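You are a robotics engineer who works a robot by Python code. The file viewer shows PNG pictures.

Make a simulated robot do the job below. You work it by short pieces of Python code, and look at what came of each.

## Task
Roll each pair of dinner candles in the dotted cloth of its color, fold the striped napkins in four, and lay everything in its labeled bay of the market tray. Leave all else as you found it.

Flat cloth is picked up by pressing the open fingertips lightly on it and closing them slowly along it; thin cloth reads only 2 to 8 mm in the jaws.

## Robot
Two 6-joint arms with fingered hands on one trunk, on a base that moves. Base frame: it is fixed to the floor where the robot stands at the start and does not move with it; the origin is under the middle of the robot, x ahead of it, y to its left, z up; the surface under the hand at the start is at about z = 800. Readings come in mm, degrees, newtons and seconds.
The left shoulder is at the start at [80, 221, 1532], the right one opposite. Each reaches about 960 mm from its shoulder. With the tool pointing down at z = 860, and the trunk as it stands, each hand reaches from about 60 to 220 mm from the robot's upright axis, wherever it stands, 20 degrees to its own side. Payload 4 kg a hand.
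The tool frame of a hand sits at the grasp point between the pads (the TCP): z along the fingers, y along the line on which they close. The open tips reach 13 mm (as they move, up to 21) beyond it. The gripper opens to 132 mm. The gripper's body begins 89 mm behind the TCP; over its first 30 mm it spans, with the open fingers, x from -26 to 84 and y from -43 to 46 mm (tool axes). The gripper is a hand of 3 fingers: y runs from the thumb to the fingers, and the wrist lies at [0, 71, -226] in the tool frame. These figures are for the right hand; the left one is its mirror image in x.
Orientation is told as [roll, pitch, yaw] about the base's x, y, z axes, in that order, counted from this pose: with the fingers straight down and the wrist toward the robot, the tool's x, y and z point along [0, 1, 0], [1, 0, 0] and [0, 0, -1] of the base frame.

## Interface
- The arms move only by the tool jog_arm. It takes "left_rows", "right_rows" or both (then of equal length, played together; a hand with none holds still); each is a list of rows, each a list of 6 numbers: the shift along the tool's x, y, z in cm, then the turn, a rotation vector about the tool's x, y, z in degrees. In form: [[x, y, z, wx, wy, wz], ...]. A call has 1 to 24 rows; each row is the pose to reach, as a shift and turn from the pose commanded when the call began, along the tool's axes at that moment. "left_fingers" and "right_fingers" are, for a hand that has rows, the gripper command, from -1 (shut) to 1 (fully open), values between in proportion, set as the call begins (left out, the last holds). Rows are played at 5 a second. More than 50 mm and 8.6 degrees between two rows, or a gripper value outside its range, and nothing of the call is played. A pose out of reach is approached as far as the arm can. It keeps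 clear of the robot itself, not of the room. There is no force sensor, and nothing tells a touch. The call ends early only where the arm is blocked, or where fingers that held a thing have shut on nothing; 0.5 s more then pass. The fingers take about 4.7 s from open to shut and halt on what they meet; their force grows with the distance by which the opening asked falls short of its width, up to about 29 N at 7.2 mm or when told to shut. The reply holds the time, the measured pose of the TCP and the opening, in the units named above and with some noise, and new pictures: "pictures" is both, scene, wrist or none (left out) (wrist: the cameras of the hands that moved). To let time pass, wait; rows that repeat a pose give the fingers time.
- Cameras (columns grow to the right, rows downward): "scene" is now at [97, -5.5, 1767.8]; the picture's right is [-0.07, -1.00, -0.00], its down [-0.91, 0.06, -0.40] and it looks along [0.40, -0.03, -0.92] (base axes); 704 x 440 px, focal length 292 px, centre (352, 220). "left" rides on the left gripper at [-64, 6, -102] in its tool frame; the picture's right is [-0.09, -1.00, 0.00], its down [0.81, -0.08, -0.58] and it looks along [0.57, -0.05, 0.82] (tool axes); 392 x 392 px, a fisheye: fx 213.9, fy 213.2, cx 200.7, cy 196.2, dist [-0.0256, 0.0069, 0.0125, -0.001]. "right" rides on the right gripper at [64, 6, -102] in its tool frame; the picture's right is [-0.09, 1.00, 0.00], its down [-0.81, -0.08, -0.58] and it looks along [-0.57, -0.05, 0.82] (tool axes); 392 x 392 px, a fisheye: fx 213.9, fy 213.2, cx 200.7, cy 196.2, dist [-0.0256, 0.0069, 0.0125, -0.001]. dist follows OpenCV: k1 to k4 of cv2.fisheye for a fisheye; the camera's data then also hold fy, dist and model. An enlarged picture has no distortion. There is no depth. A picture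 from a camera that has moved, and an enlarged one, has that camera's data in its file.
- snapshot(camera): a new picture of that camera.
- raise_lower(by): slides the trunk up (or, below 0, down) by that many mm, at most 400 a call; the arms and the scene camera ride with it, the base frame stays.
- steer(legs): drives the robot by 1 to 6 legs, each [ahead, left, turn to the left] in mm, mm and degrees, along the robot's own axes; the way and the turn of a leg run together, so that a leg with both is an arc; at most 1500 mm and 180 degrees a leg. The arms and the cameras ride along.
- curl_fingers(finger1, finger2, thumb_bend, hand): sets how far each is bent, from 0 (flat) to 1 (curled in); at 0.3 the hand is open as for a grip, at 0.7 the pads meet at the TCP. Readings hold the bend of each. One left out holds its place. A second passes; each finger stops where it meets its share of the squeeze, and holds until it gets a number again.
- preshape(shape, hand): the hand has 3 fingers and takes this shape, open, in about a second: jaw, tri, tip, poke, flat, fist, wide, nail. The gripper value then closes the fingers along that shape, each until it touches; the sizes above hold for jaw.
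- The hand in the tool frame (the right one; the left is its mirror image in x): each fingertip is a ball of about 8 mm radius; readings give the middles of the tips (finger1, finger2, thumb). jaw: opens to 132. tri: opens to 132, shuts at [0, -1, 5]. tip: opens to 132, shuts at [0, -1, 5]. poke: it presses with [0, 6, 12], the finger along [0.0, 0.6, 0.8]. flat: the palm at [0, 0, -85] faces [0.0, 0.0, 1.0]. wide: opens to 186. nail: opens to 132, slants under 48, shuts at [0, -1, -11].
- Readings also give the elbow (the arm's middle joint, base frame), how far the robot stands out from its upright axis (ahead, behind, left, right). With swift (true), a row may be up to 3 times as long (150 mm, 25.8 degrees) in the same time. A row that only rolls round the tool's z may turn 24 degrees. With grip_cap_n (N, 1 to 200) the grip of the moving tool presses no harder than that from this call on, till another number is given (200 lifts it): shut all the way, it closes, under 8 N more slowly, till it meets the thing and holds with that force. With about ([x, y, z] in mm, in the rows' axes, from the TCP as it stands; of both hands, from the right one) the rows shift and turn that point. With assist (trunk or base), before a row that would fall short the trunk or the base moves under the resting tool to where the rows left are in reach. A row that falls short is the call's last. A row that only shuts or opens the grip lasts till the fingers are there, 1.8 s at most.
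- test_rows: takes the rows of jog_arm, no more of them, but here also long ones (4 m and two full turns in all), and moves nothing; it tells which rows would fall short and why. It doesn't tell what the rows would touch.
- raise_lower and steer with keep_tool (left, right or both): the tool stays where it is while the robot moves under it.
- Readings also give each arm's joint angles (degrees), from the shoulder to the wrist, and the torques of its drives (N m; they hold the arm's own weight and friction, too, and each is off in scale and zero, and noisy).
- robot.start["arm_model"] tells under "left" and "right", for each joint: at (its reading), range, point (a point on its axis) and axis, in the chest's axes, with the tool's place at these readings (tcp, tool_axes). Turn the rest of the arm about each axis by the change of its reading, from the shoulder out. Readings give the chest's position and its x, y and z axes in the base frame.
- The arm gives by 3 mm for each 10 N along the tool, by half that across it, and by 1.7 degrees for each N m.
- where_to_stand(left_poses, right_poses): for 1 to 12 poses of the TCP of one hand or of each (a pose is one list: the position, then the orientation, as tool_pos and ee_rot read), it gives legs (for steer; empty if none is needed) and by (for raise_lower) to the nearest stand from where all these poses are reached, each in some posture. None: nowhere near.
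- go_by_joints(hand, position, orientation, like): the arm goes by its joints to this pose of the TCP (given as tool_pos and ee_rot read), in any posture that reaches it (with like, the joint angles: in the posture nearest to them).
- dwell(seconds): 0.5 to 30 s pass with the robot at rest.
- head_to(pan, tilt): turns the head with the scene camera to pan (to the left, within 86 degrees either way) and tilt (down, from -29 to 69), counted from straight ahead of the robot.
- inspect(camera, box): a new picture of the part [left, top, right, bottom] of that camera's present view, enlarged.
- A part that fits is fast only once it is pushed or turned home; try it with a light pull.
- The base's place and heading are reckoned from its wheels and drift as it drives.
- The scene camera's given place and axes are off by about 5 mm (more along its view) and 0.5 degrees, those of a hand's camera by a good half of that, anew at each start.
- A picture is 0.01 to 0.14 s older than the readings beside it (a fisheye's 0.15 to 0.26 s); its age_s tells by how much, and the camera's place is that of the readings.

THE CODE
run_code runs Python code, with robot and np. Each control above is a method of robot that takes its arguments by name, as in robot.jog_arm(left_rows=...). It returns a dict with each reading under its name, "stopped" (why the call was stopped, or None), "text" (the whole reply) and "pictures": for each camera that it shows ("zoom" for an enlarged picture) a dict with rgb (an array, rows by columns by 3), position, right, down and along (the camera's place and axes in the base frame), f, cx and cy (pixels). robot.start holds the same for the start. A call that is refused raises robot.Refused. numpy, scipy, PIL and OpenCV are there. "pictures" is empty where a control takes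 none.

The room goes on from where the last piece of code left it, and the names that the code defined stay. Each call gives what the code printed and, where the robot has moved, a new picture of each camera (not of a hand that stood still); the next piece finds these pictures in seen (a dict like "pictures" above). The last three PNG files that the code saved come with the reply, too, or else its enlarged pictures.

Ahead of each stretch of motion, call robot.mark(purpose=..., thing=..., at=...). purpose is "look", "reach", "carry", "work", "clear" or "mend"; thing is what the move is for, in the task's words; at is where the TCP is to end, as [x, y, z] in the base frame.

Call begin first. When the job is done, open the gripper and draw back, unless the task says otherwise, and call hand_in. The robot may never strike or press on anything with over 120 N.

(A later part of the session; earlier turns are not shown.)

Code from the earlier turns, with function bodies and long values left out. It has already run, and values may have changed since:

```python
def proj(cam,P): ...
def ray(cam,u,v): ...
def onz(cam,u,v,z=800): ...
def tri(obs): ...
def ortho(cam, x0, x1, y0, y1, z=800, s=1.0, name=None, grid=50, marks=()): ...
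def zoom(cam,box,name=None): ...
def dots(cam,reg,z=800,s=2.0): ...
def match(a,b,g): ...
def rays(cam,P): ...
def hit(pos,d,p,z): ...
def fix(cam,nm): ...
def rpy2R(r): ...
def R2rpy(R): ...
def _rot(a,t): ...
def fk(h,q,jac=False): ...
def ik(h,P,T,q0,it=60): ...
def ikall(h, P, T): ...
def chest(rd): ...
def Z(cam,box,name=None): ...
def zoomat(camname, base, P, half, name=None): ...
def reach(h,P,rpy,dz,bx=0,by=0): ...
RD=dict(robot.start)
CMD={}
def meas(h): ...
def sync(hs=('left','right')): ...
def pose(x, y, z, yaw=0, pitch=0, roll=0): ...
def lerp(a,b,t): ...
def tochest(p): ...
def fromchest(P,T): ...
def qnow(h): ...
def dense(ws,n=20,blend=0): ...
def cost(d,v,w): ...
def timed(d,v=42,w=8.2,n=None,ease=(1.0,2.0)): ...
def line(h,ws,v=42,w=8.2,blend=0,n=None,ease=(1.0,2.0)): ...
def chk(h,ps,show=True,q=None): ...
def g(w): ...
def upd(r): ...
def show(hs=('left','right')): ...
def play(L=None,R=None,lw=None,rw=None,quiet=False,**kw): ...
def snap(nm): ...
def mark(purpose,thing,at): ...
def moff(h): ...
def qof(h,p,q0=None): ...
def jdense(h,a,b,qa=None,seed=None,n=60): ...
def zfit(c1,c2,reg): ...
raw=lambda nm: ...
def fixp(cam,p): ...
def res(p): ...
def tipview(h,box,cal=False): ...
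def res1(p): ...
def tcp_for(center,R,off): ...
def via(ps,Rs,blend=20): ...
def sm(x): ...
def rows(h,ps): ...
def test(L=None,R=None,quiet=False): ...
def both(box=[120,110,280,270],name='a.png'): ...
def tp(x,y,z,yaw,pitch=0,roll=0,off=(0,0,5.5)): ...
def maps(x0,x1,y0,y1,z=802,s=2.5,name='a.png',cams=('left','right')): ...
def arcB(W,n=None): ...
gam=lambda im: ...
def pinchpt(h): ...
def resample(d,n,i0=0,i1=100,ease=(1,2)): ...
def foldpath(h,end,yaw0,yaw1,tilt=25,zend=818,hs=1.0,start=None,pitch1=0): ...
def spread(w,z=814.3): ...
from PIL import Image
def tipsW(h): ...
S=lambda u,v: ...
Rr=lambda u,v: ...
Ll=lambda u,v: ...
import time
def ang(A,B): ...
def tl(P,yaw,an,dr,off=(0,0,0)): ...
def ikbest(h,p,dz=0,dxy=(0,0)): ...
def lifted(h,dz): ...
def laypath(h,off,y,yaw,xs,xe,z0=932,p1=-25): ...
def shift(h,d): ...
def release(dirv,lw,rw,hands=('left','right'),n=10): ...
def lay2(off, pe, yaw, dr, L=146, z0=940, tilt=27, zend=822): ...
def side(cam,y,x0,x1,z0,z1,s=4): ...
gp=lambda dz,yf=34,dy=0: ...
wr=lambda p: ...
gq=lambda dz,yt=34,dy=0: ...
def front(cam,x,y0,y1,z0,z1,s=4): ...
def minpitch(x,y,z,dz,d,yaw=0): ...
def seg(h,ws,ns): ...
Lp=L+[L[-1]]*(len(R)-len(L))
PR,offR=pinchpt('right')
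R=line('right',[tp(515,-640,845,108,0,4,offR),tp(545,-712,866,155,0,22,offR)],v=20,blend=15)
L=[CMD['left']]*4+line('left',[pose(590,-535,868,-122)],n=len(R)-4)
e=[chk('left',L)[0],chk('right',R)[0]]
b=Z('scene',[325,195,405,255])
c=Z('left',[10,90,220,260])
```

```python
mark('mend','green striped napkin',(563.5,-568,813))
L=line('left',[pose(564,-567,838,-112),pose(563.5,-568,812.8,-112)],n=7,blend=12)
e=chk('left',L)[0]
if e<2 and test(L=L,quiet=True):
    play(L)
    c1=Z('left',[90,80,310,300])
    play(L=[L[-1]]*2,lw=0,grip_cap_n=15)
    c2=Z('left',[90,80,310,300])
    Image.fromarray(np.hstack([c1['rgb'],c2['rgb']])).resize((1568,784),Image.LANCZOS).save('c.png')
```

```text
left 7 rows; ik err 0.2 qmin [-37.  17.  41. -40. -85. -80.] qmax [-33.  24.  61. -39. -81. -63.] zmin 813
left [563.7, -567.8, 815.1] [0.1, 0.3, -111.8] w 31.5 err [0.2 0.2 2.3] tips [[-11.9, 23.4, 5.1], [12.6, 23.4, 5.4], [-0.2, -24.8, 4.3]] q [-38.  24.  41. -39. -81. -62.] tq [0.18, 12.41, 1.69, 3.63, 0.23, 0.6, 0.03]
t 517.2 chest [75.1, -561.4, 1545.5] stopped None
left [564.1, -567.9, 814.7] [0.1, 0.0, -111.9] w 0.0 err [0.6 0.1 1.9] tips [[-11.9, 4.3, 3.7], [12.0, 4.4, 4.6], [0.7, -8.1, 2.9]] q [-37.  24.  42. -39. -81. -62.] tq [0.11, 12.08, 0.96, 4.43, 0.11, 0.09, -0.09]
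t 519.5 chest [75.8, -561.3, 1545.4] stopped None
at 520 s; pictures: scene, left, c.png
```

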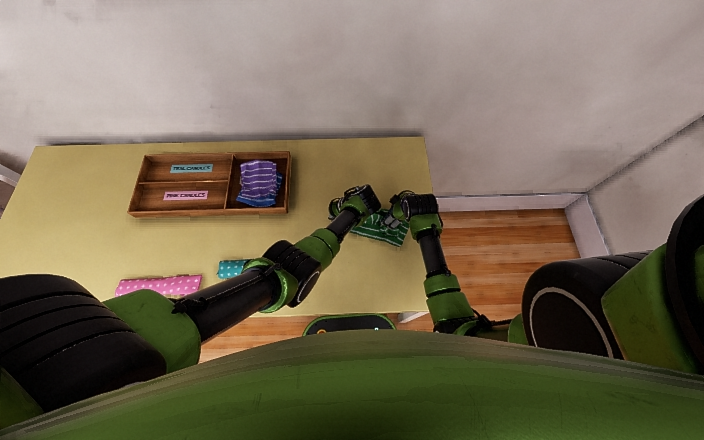

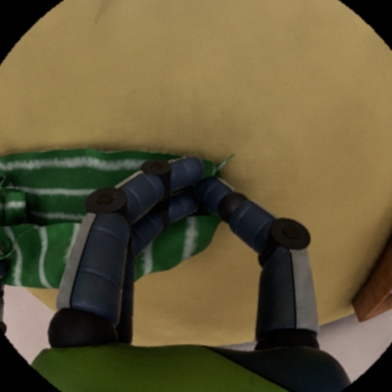

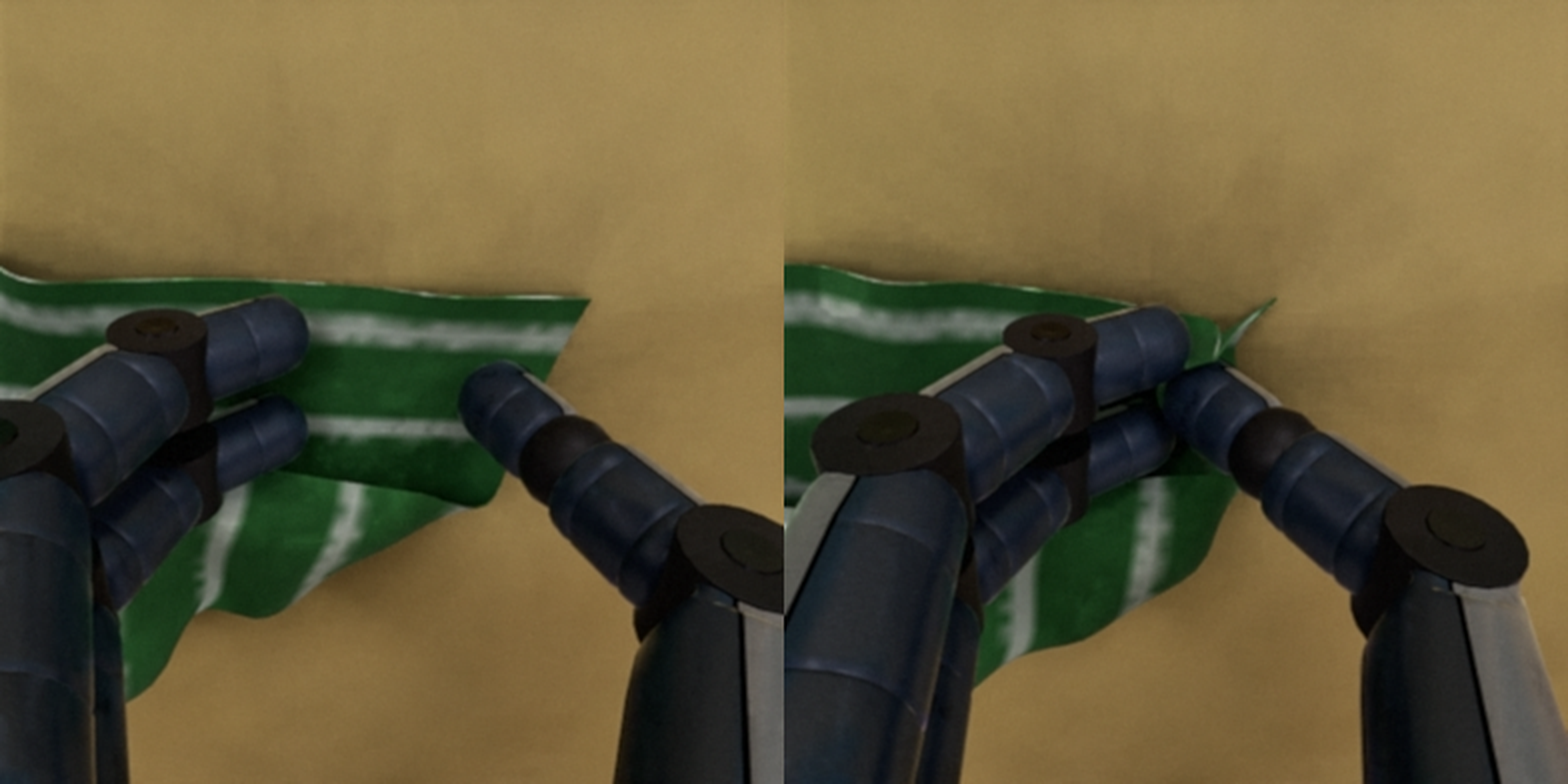

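```python
PL,offL=pinchpt('left'); PR,offR=pinchpt('right'); print(PL,PR)
Lw=[tp(560,-545,880,-135,0,0,offL),tp(495,-502,1000,-172,0,0,offL),tp(402,-485,1070,-180,0,0,offL)]
Rw=[tp(541,-722,910,165,0,12,offR),tp(490,-716,1005,175,0,3,offR),tp(402,-707,1070,178,0,0,offR)]
L=seg('left',Lw,(4,6,5)); R=seg('right',Rw,(4,6,5))
print([round(np.linalg.norm((a[0]+a[1]@offL)-(b[0]+b[1]@offR))) for a,b in zip(L,R)])
e=[chk('left',L)[0],chk('right',R)[0]]
mark('mend','green striped napkin',(402,-596,1075))
if max(e)<2 and test(L,R,quiet=True):
    play(L,R); time.sleep(0.8)
    a=snap('left'); b=snap('right')
    Image.fromarray(np.hstack([a['rgb'],b['rgb']])).resize((1568,784),Image.LANCZOS).save('a.png')
    c=Z('scene',[280,200,450,310]); Image.fromarray(c['rgb']).resize((1408,880),Image.LANCZOS).save('b.png')
```

```text
[ 564.2  -566.26  807.8 ] [ 545.2  -712.09  865.96]
[163, 168, 174, 181, 186, 191, 197, 202, 208, 214, 216, 217, 219, 220, 222]
left 15 rows; ik err 0.1 qmin [ -40.  -20.   52.  -40.  -85. -145.] qmax [-33.  19. 137. -24. -76. -71.] zmin 831
right 15 rows; ik err 0.0 qmin [ -24.  -27.   94.  -16.  -78. -161.] qmax [  -3.   -8.  142.   -0.  -50. -148.] zmin 882
left [399.0, -484.4, 1075.2] [0.1, 0.2, 179.9] w 0.0 err [-1.1  0.6  0.2] tips [[-11.5, 3.2, 4.2], [11.3, 5.4, 4.7], [0.2, -7.1, 2.8]] q [ -40.  -21.  137.  -24.  -84. -145.] tq [1.33, 2.01, 1.55, 6.87, -0.33, 0.36, -0.15]
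right [399.4, -707.5, 1075.2] [-0.1, 0.0, 177.9] w 0.0 err [-0.6 -0.6  0.2] tips [[12.7, 4.5, 4.9], [-12.0, 3.4, 4.8], [-0.4, -8.3, 3.6]] q [ -24.  -27.  141.  -16.  -78. -156.] tq [1.28, 1.79, -0.34, 5.12, -0.45, 0.31, -0.08]
t 523.2 chest [74.3, -560.9, 1545.4] stopped None
at 525 s; pictures: scene, right, left, a.png, b.png
```

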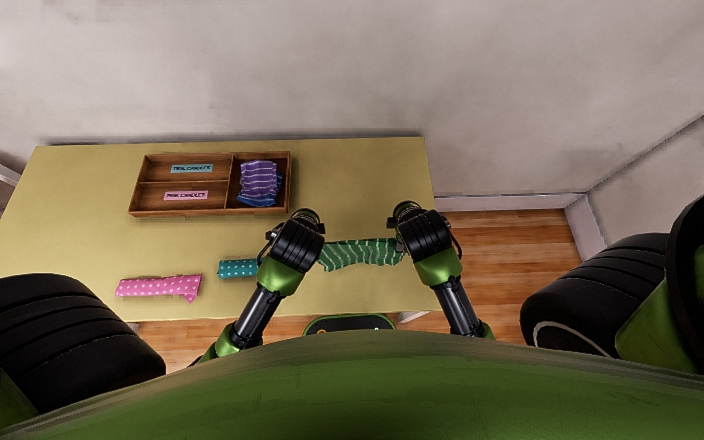

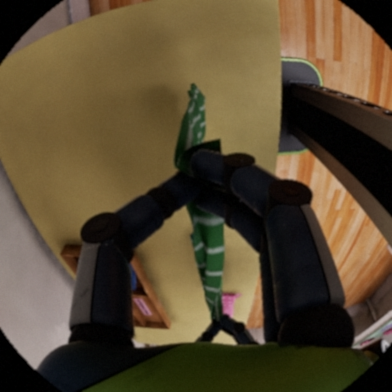

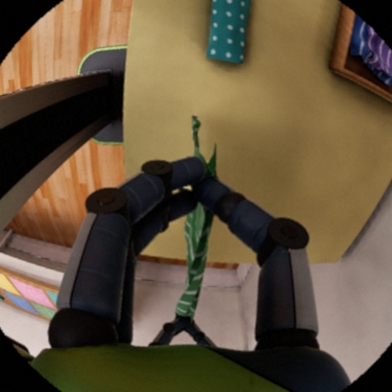

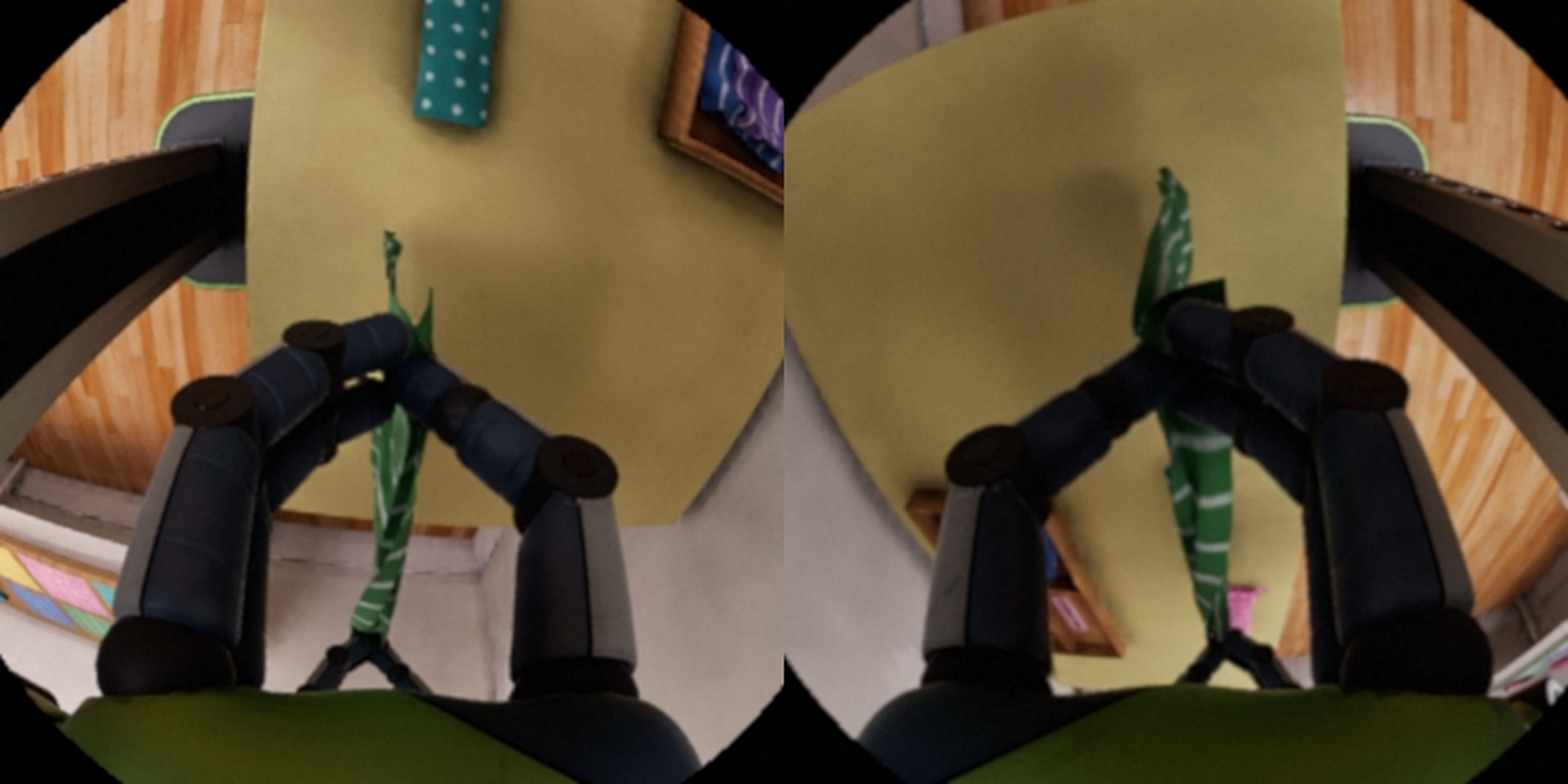

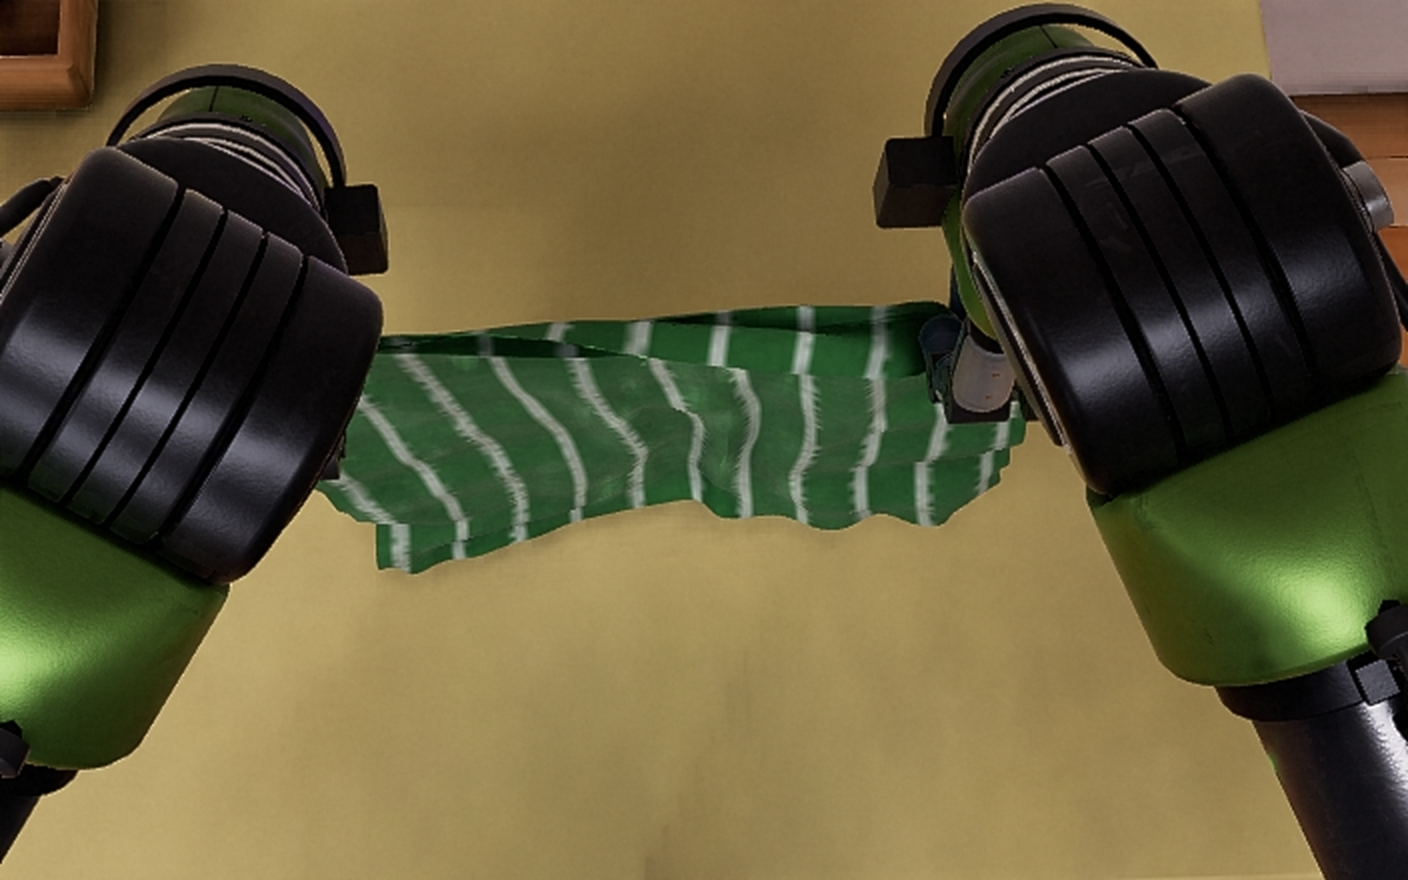

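```python
Lw=[tp(420,-485,1040,-180,0,0,offL),tp(585,-485,908,-180,0,0,offL)]
Rw=[tp(420,-708,1040,178,0,0,offR),tp(585,-708,908,178,0,0,offR)]
L=seg('left',Lw,(2,9)); R=seg('right',Rw,(2,9))
e=[chk('left',L)[0],chk('right',R)[0]]
mark('work','green striped napkin',(585,-596,913))
if max(e)<2 and test(L,R,quiet=True):
    play(L,R)
    c0=snap('left'); cr=snap('right'); b=Z('scene',[290,170,430,290])
    Image.fromarray(np.hstack([ortho(c,380,660,-780,-420,803,1.42,None,20,marks=[pinchpt('right')[0],pinchpt('left')[0]]) for c in (b,c0,cr)])).save('a.png')
    Image.fromarray(b['rgb']).resize((1408,880),Image.LANCZOS).save('b.png')
```

```text
left 11 rows; ik err 0.0 qmin [ -38.  -20.   90.  -24.  -82. -153.] qmax [ -22.    1.  134.  -17.  -55. -145.] zmin 913
right 11 rows; ik err 0.0 qmin [ -22.  -26.   93.  -16.  -76. -162.] qmax [ -12.   -2.  138.  -11.  -53. -157.] zmin 913
left [582.0, -484.3, 913.0] [0.1, 0.1, 180.0] w 0.0 err [-1.1  0.7  0. ] tips [[-11.5, 3.2, 4.2], [11.3, 5.4, 4.7], [0.2, -7.1, 2.8]] q [ -22.    0.   91.  -17.  -54. -152.] tq [1.18, 9.11, 0.73, 6.55, -0.51, 0.55, -0.2]
right [582.0, -708.7, 912.8] [-0.1, -0.1, 178.0] w 0.0 err [-1.  -0.8 -0.2] tips [[12.7, 4.5, 4.9], [-12.0, 3.4, 4.8], [-0.4, -8.3, 3.6]] q [ -12.   -2.   94.  -11.  -53. -162.] tq [0.81, 9.2, -0.29, 5.68, -0.71, 0.62, 0.02]
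t 528.0 chest [75.7, -560.8, 1545.4] stopped None
at 528 s; pictures: scene, right, left, a.png, b.png
```

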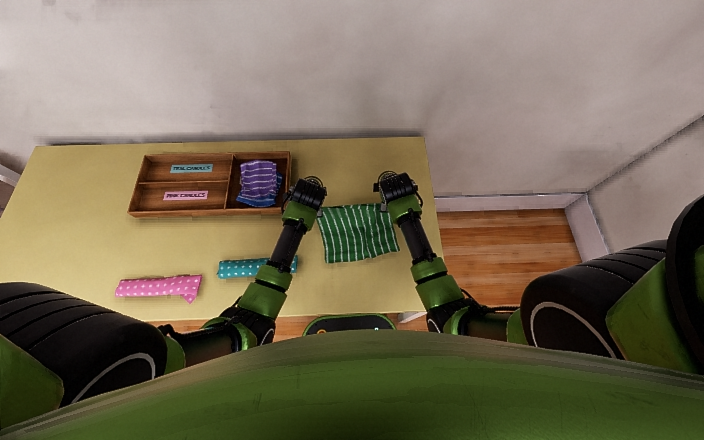

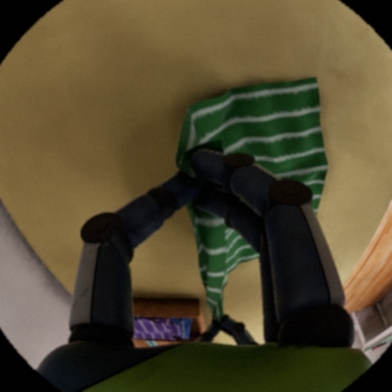

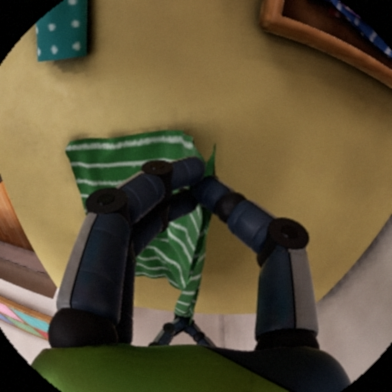

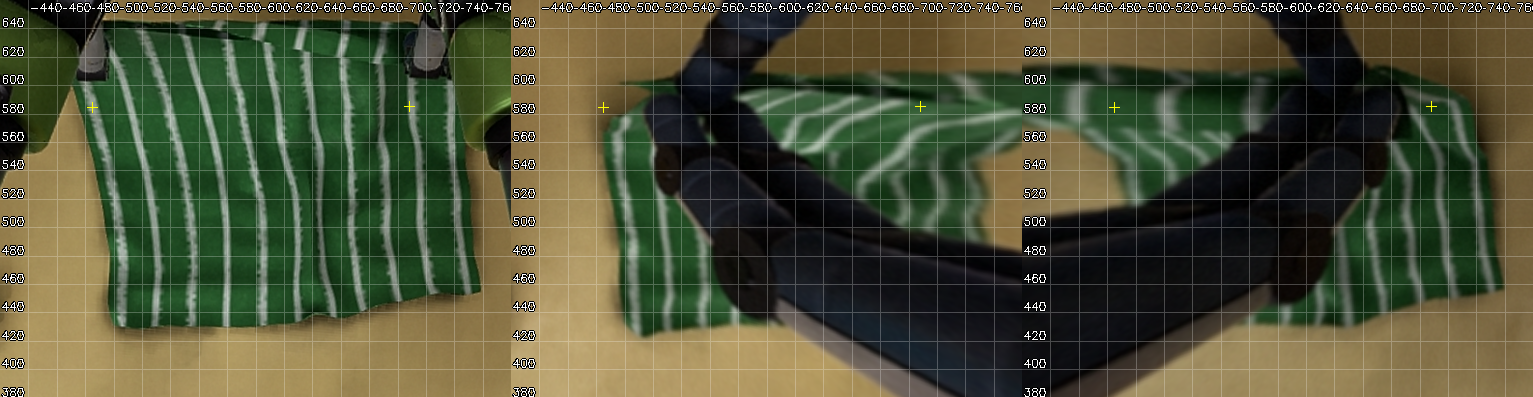

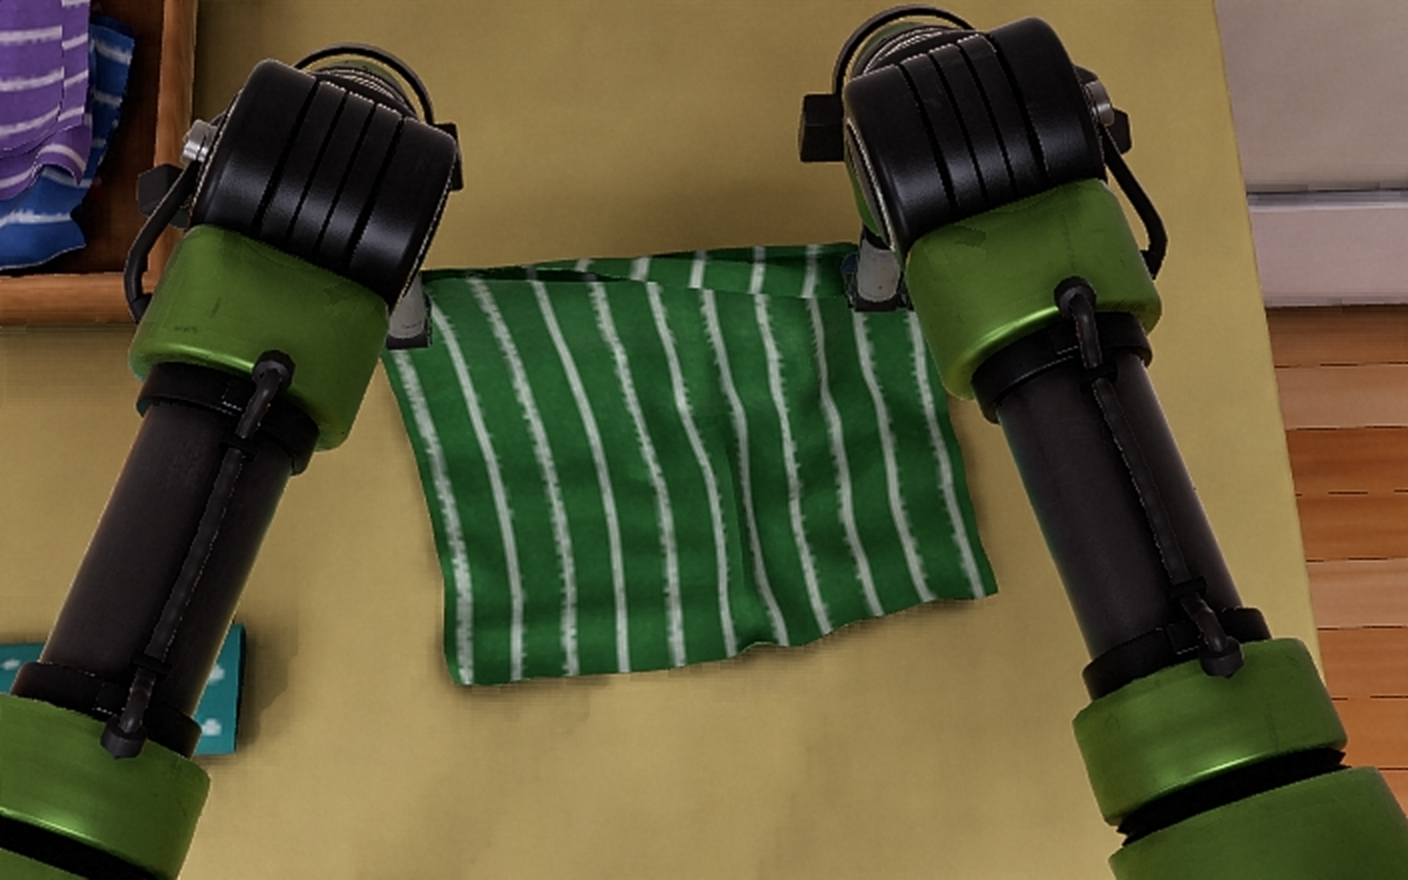

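```python
Lw=[tp(545,-493,899,-178,-6,0,offL),tp(494,-505,870,-176,-14,0,offL),tp(462,-511,838,-174,-19,0,offL),tp(457,-512,824,-174,-20,0,offL)]
Rw=[tp(560,-716,892,180,2,0,offR),tp(528,-724,864,182,8,0,offR),tp(508,-729,840,184,13,0,offR),tp(509,-730,826,184,15,0,offR)]
L=seg('left',Lw,(3,4,3,2)); R=seg('right',Rw,(3,4,3,2))
print([round(np.linalg.norm((a[0]+a[1]@offL)-(b[0]+b[1]@offR))) for a,b in zip(L,R)])
e=[chk('left',L)[0],chk('right',R)[0]]
mark('work','green striped napkin',(483,-621,830))
if max(e)<2 and test(L,R,quiet=True):
    play(L,R)
    c0=snap('left'); cr=snap('right'); b=Z('scene',[290,170,430,290])
    Image.fromarray(np.hstack([ortho(c,380,660,-800,-440,805,1.42,None,20,marks=[pinchpt('right')[0],pinchpt('left')[0]]) for c in (b,c0,cr)])).save('a.png')
    Image.fromarray(b['rgb']).resize((1408,880),Image.LANCZOS).save('b.png')
    both([60,50,340,330],'c.png')
```

```text
[223, 223, 224, 223, 222, 222, 222, 222, 222, 223, 223, 224]
left 12 rows; ik err 0.2 qmin [ -49.  -17.   86.  -67.  -53. -149.] qmax [-24.  -2.  96. -20. -46. -86.] zmin 828
right 12 rows; ik err 20.4 qmin [ -12.   -6.   82.  -10.  -55. -172.] qmax [  -8.   -3.   94.   -1.  -52. -164.] zmin 831
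at 528 s; pictures: none, as the robot has not moved
```

```python
Rw=[tp(560,-716,892,178,2,0,offR),tp(528,-724,864,177,8,0,offR),tp(508,-729,840,176,12,0,offR),tp(509,-730,826,176,13,0,offR)]
R=seg('right',Rw,(3,4,3,2))
e=[chk('left',L)[0],chk('right',R)[0]]
if max(e)<2 and test(L,R,quiet=True):
    play(L,R)
    c0=snap('left'); cr=snap('right'); b=Z('scene',[290,170,430,290])
    Image.fromarray(np.hstack([ortho(c,380,660,-800,-440,805,1.42,None,20,marks=[pinchpt('right')[0],pinchpt('left')[0]]) for c in (b,c0,cr)])).save('a.png')
    Image.fromarray(b['rgb']).resize((1408,880),Image.LANCZOS).save('b.png')
    both([60,50,340,330],'c.png')
```

```text
left 12 rows; ik err 0.2 qmin [ -49.  -17.   86.  -67.  -53. -149.] qmax [-24.  -2.  96. -20. -46. -86.] zmin 828
right 12 rows; ik err 0.1 qmin [ -12.   -5.   83.  -11.  -55. -164.] qmax [ -10.   -3.   94.   -8.  -53. -163.] zmin 831
left [452.9, -511.7, 827.8] [2.3, 19.9, -173.5] w 0.0 err [-0.6  0.5 -0.3] tips [[-12.0, 3.6, 3.8], [11.3, 5.4, 4.7], [0.2, -7.1, 2.8]] q [-49. -16.  85. -68. -49. -85.] tq [0.62, 1.82, 0.62, 5.58, -0.83, -0.35, -0.15]
right [507.7, -730.1, 831.1] [1.1, -12.9, 175.9] w 0.0 err [-0.4 -0.2 -0.2] tips [[12.7, 4.5, 4.9], [-12.0, 3.4, 4.8], [-0.4, -8.3, 3.6]] q [ -10.   -4.   83.   -9.  -53. -163.] tq [1.26, 8.27, -0.15, 5.46, -0.89, 0.33, -0.04]
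t 530.8 chest [75.3, -560.8, 1545.4] stopped None
at 531 s; pictures: scene, right, left, a.png, b.png, c.png
```

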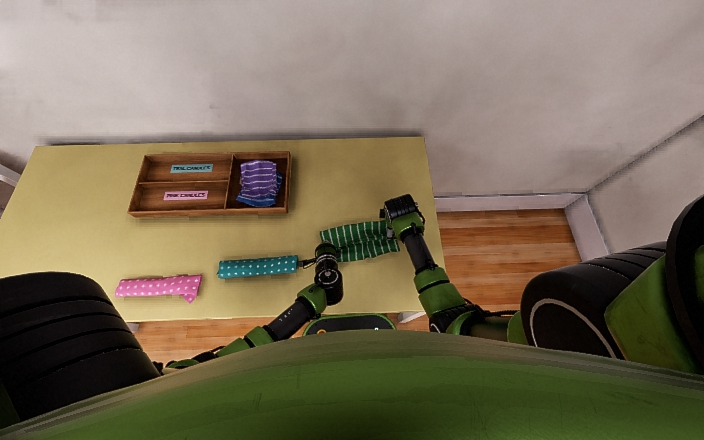

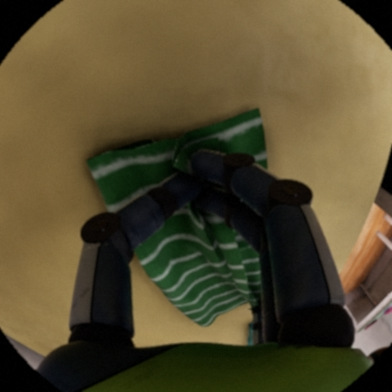

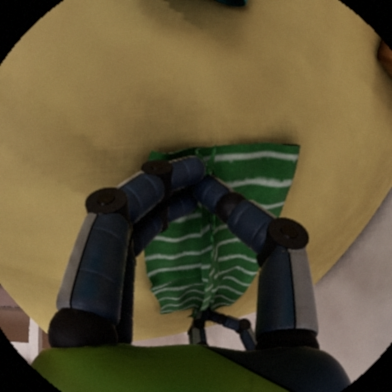

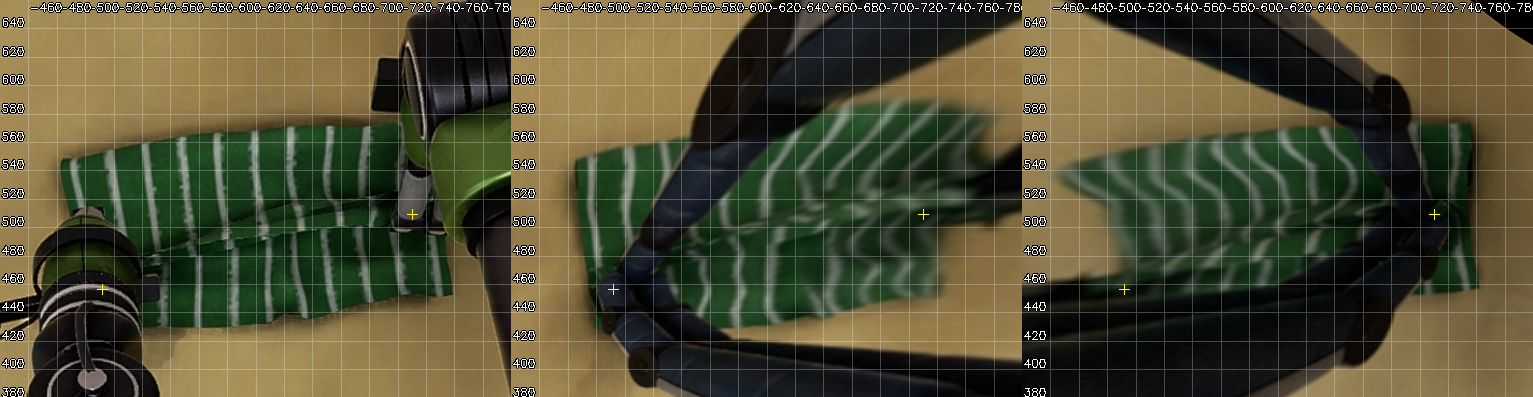

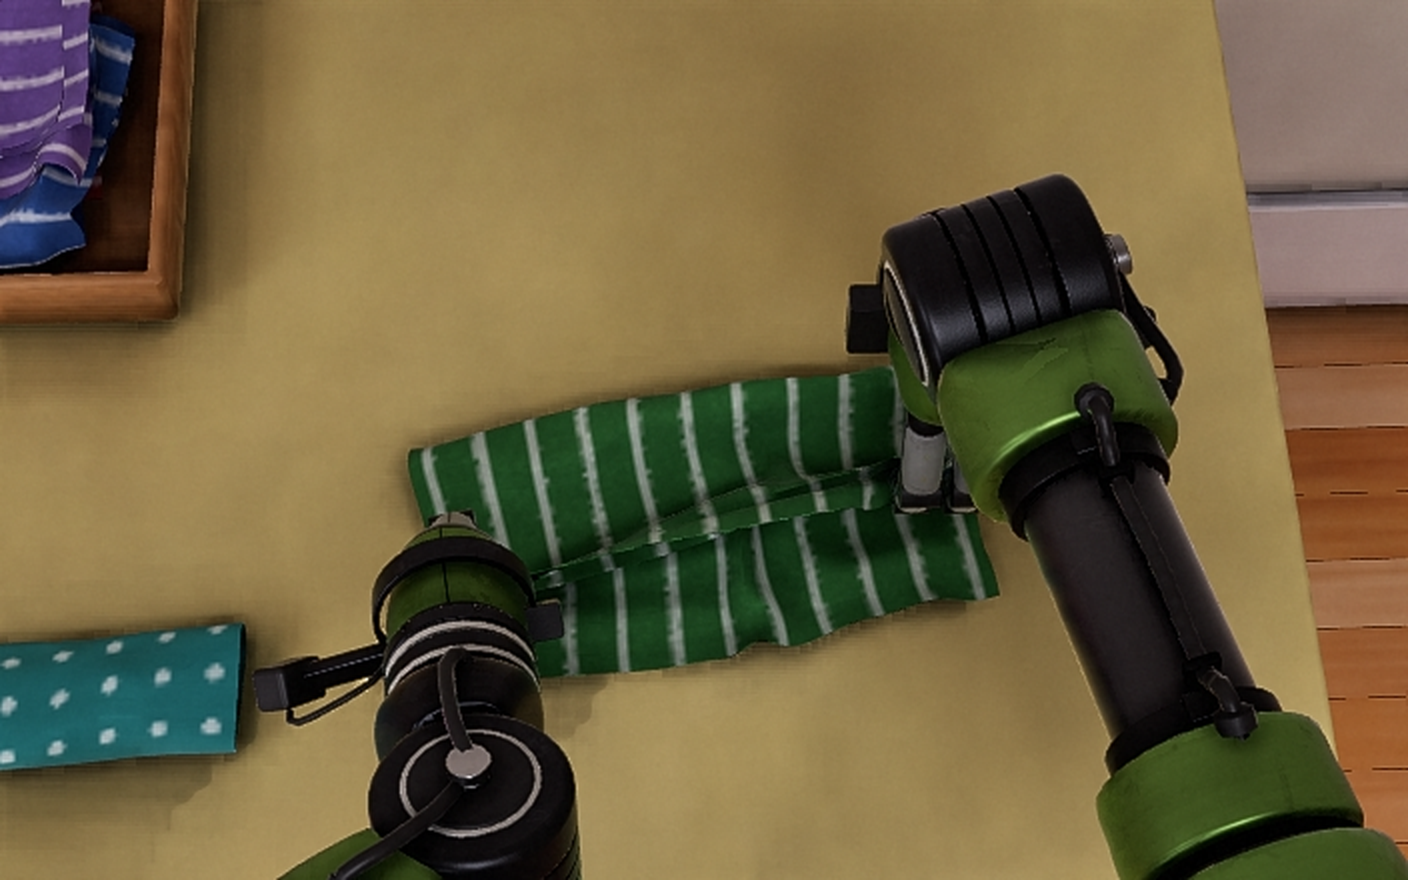

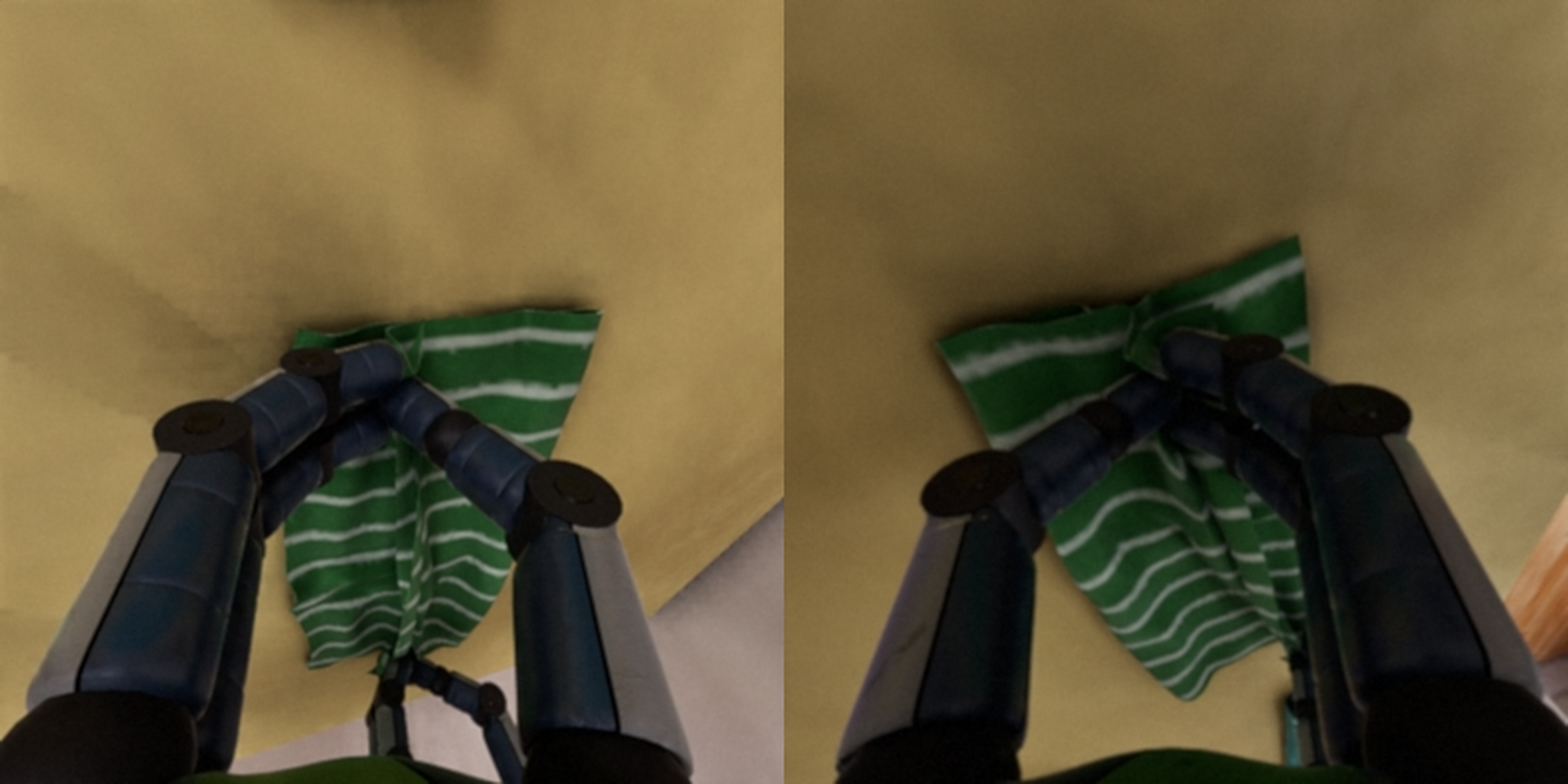

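```python
Lw=[tp(455,-512,823,-174,-12,0,offL),tp(447,-513,821,-174,-4,0,offL),tp(424,-515,821,-174,-2,0,offL),tp(412,-516,860,-174,0,0,offL)]
Rw=[tp(508,-730,825,176,7,0,offR),tp(499,-731,823,176,2,0,offR),tp(474,-733,824,176,0,0,offR),tp(462,-733,862,175,0,0,offR)]
L=seg('left',Lw,(3,3,4,3)); R=seg('right',Rw,(3,3,4,3))
e=[chk('left',L)[0],chk('right',R)[0]]
mark('clear','green striped napkin',(437,-624,865))
if max(e)<2 and test(L,R,quiet=True):
    play(L,R,lw=44,rw=44)
    c0=snap('left'); cr=snap('right'); b=Z('scene',[290,170,430,290])
    Image.fromarray(np.hstack([ortho(c,380,620,-800,-440,805,2.1,None,20) for c in (c0,cr)])).save('a.png')
    Image.fromarray(b['rgb']).resize((1408,880),Image.LANCZOS).save('b.png')
    both([60,50,340,330],'c.png')
```

```text
left 13 rows; ik err 0.1 qmin [ -48.  -17.   86.  -63.  -60. -117.] qmax [-41. -13.  99. -35. -48. -90.] zmin 826
right 13 rows; ik err 0.3 qmin [ -13.  -20.   84.  -17.  -52. -163.] qmax [ -10.   -5.  102.   -9.  -39. -154.] zmin 828
left [409.9, -516.0, 864.6] [-0.1, 0.2, -173.9] w 43.9 err [-0.2  0.2 -0.4] tips [[-12.7, 29.3, 4.8], [12.1, 29.7, 5.0], [-0.3, -31.1, 4.3]] q [ -45.  -17.   99.  -36.  -60. -117.] tq [1.07, 3.47, 1.08, 5.15, -0.54, 0.33, 0.06]
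right [459.6, -733.4, 866.7] [0.0, 0.0, 175.1] w 43.9 err [-0.4 -0.6 -0.3] tips [[11.8, 29.2, 5.5], [-11.7, 29.7, 5.0], [0.0, -30.9, 4.5]] q [ -13.  -20.  101.  -16.  -44. -154.] tq [0.73, 3.81, -0.38, 5.3, -0.29, 0.53, 0.07]
t 534.6 chest [74.4, -560.8, 1545.4] stopped None
at 535 s; pictures: scene, right, left, a.png, b.png, c.png
```

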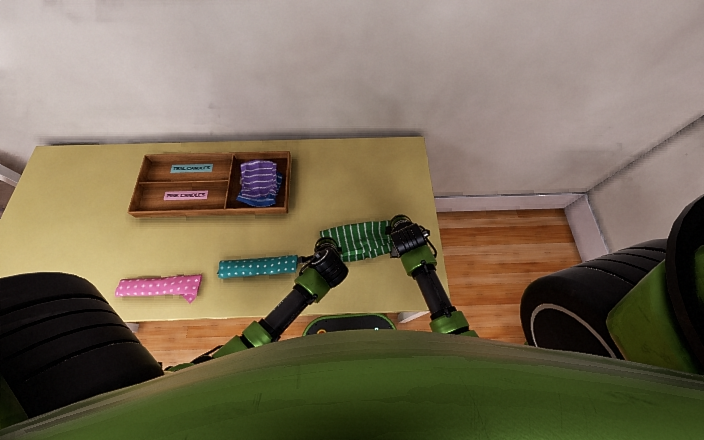

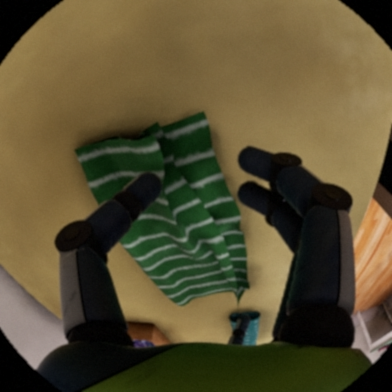

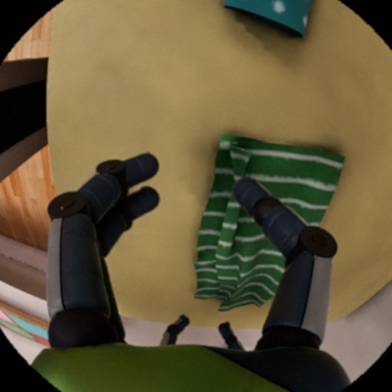

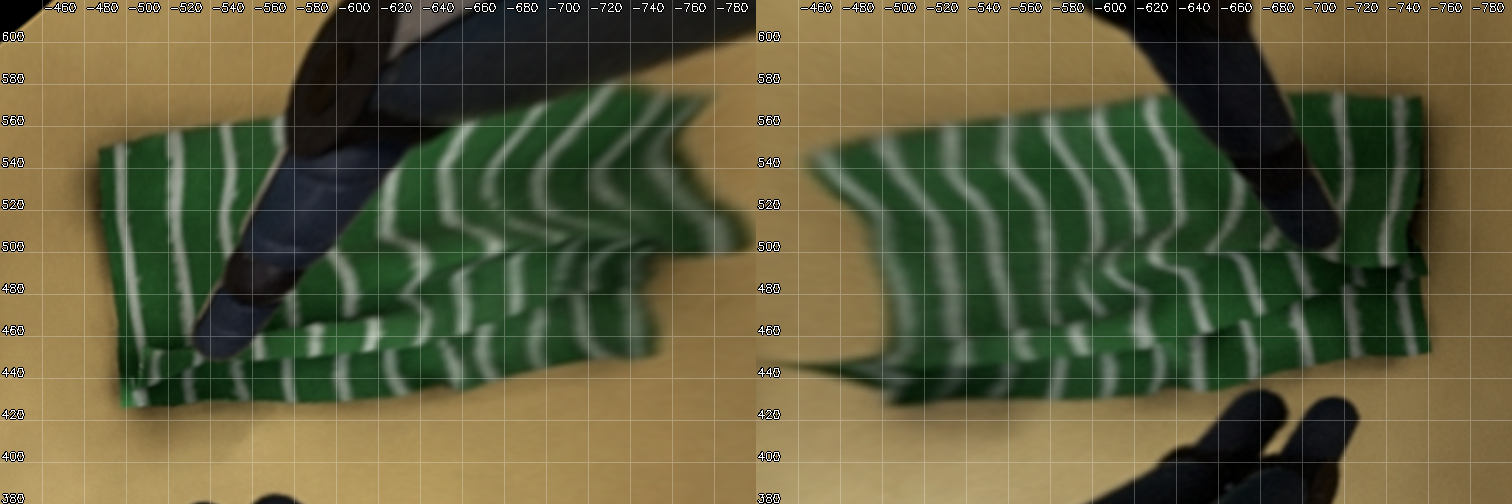

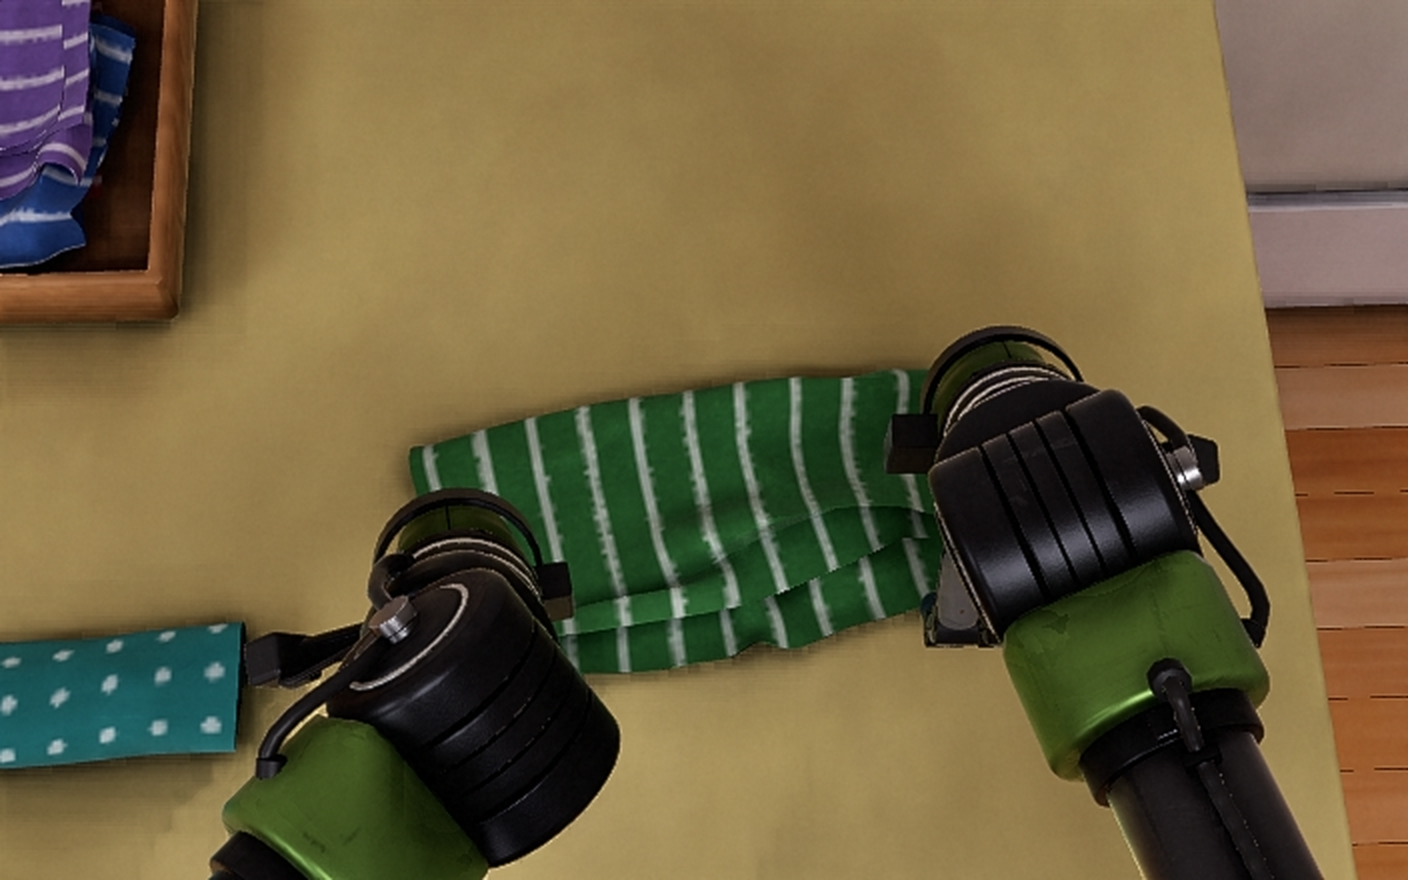

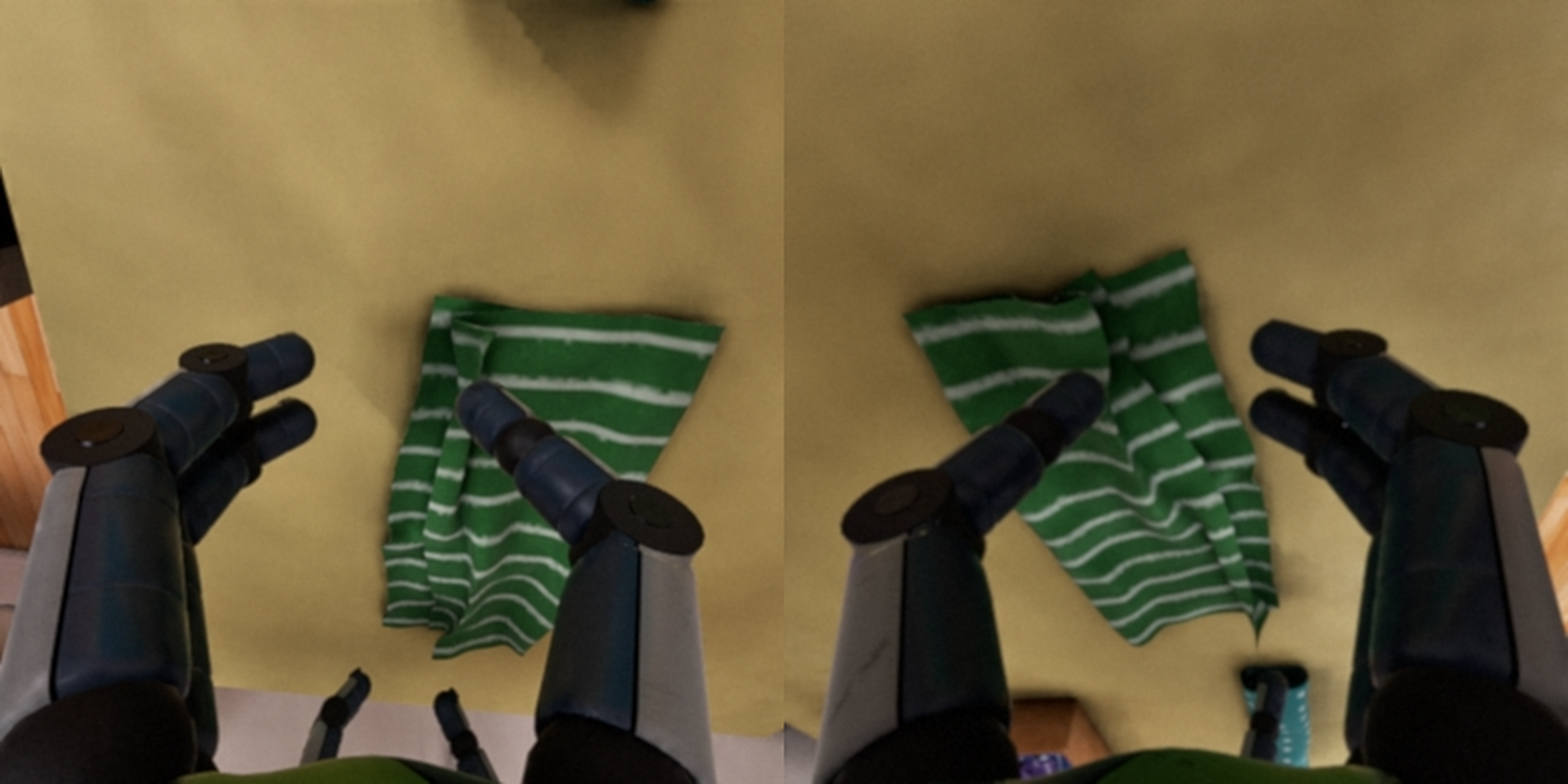

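```python
b=Z('scene',[315,210,405,275]); ortho(b,400,600,-780,-480,808,4.5,'a.png',20)
bx,by=RD['robot x, y, heading'][:2]
for B,cz in (((100,-105),1450),((120,-105),1470)):
    d=(B[0]-bx,B[1]-by); dz=cz-1545; print(B,cz)
    for nm,h,p in (('g start','right',tp(665,-261,1000,178,-4,0,offR)),('g end','right',tp(805,-264,862,178,10,0,offR)),('g rel','right',tp(820,-264,875,178,6,0,offR)),
        ('teal pick','left',pose(419,-272,818,-182)),('teal lay','left',pose(804,15,826,-182)),('teal over','left',pose(804,15,900,-182)),('pink pick','left',pose(369,57,818,-182)),('pink up','left',pose(400,57,900,-182)),('pink lay','left',pose(690,20,826,-182))):
        print('  ',nm,ikbest(h,p,dz,d))
```

```text
(100, -105) 1450
   g start [[-10, 8, 113, -8, -78, -170]]
   g end [[-6, 38, 46, -5, -55, -170]]
   g rel [[-6, 37, 50, -6, -53, -170]]
   teal pick [[-67, 6, 84, -37, -74, -110]]
   teal lay [[-10, 32, 48, -8, -40, -168]]
   teal over [[-10, 29, 65, -6, -55, -170]]
   pink pick [[-26, -39, 120, -21, -46, -146]]
   pink up [[-21, -36, 133, -14, -60, -158]]
   pink lay [[-12, 10, 80, -8, -51, -167]]
(120, -105) 1470
   g start [[-10, 3, 115, -9, -75, -169]]
   g end [[-6, 34, 50, -5, -54, -170]]
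   g rel [[-7, 33, 53, -6, -52, -169]]
   teal pick [[-69, 5, 82, -38, -74, -106]]
   teal lay [[-10, 28, 50, -9, -39, -167]]
   teal over [[-10, 25, 67, -7, -53, -169]]
   pink pick [[-31, -40, 117, -26, -44, -137]]
   pink up [[-24, -39, 131, -17, -55, -153]]
   pink lay [[-13, 7, 81, -9, -49, -166]]
at 535 s; pictures: a.png
```

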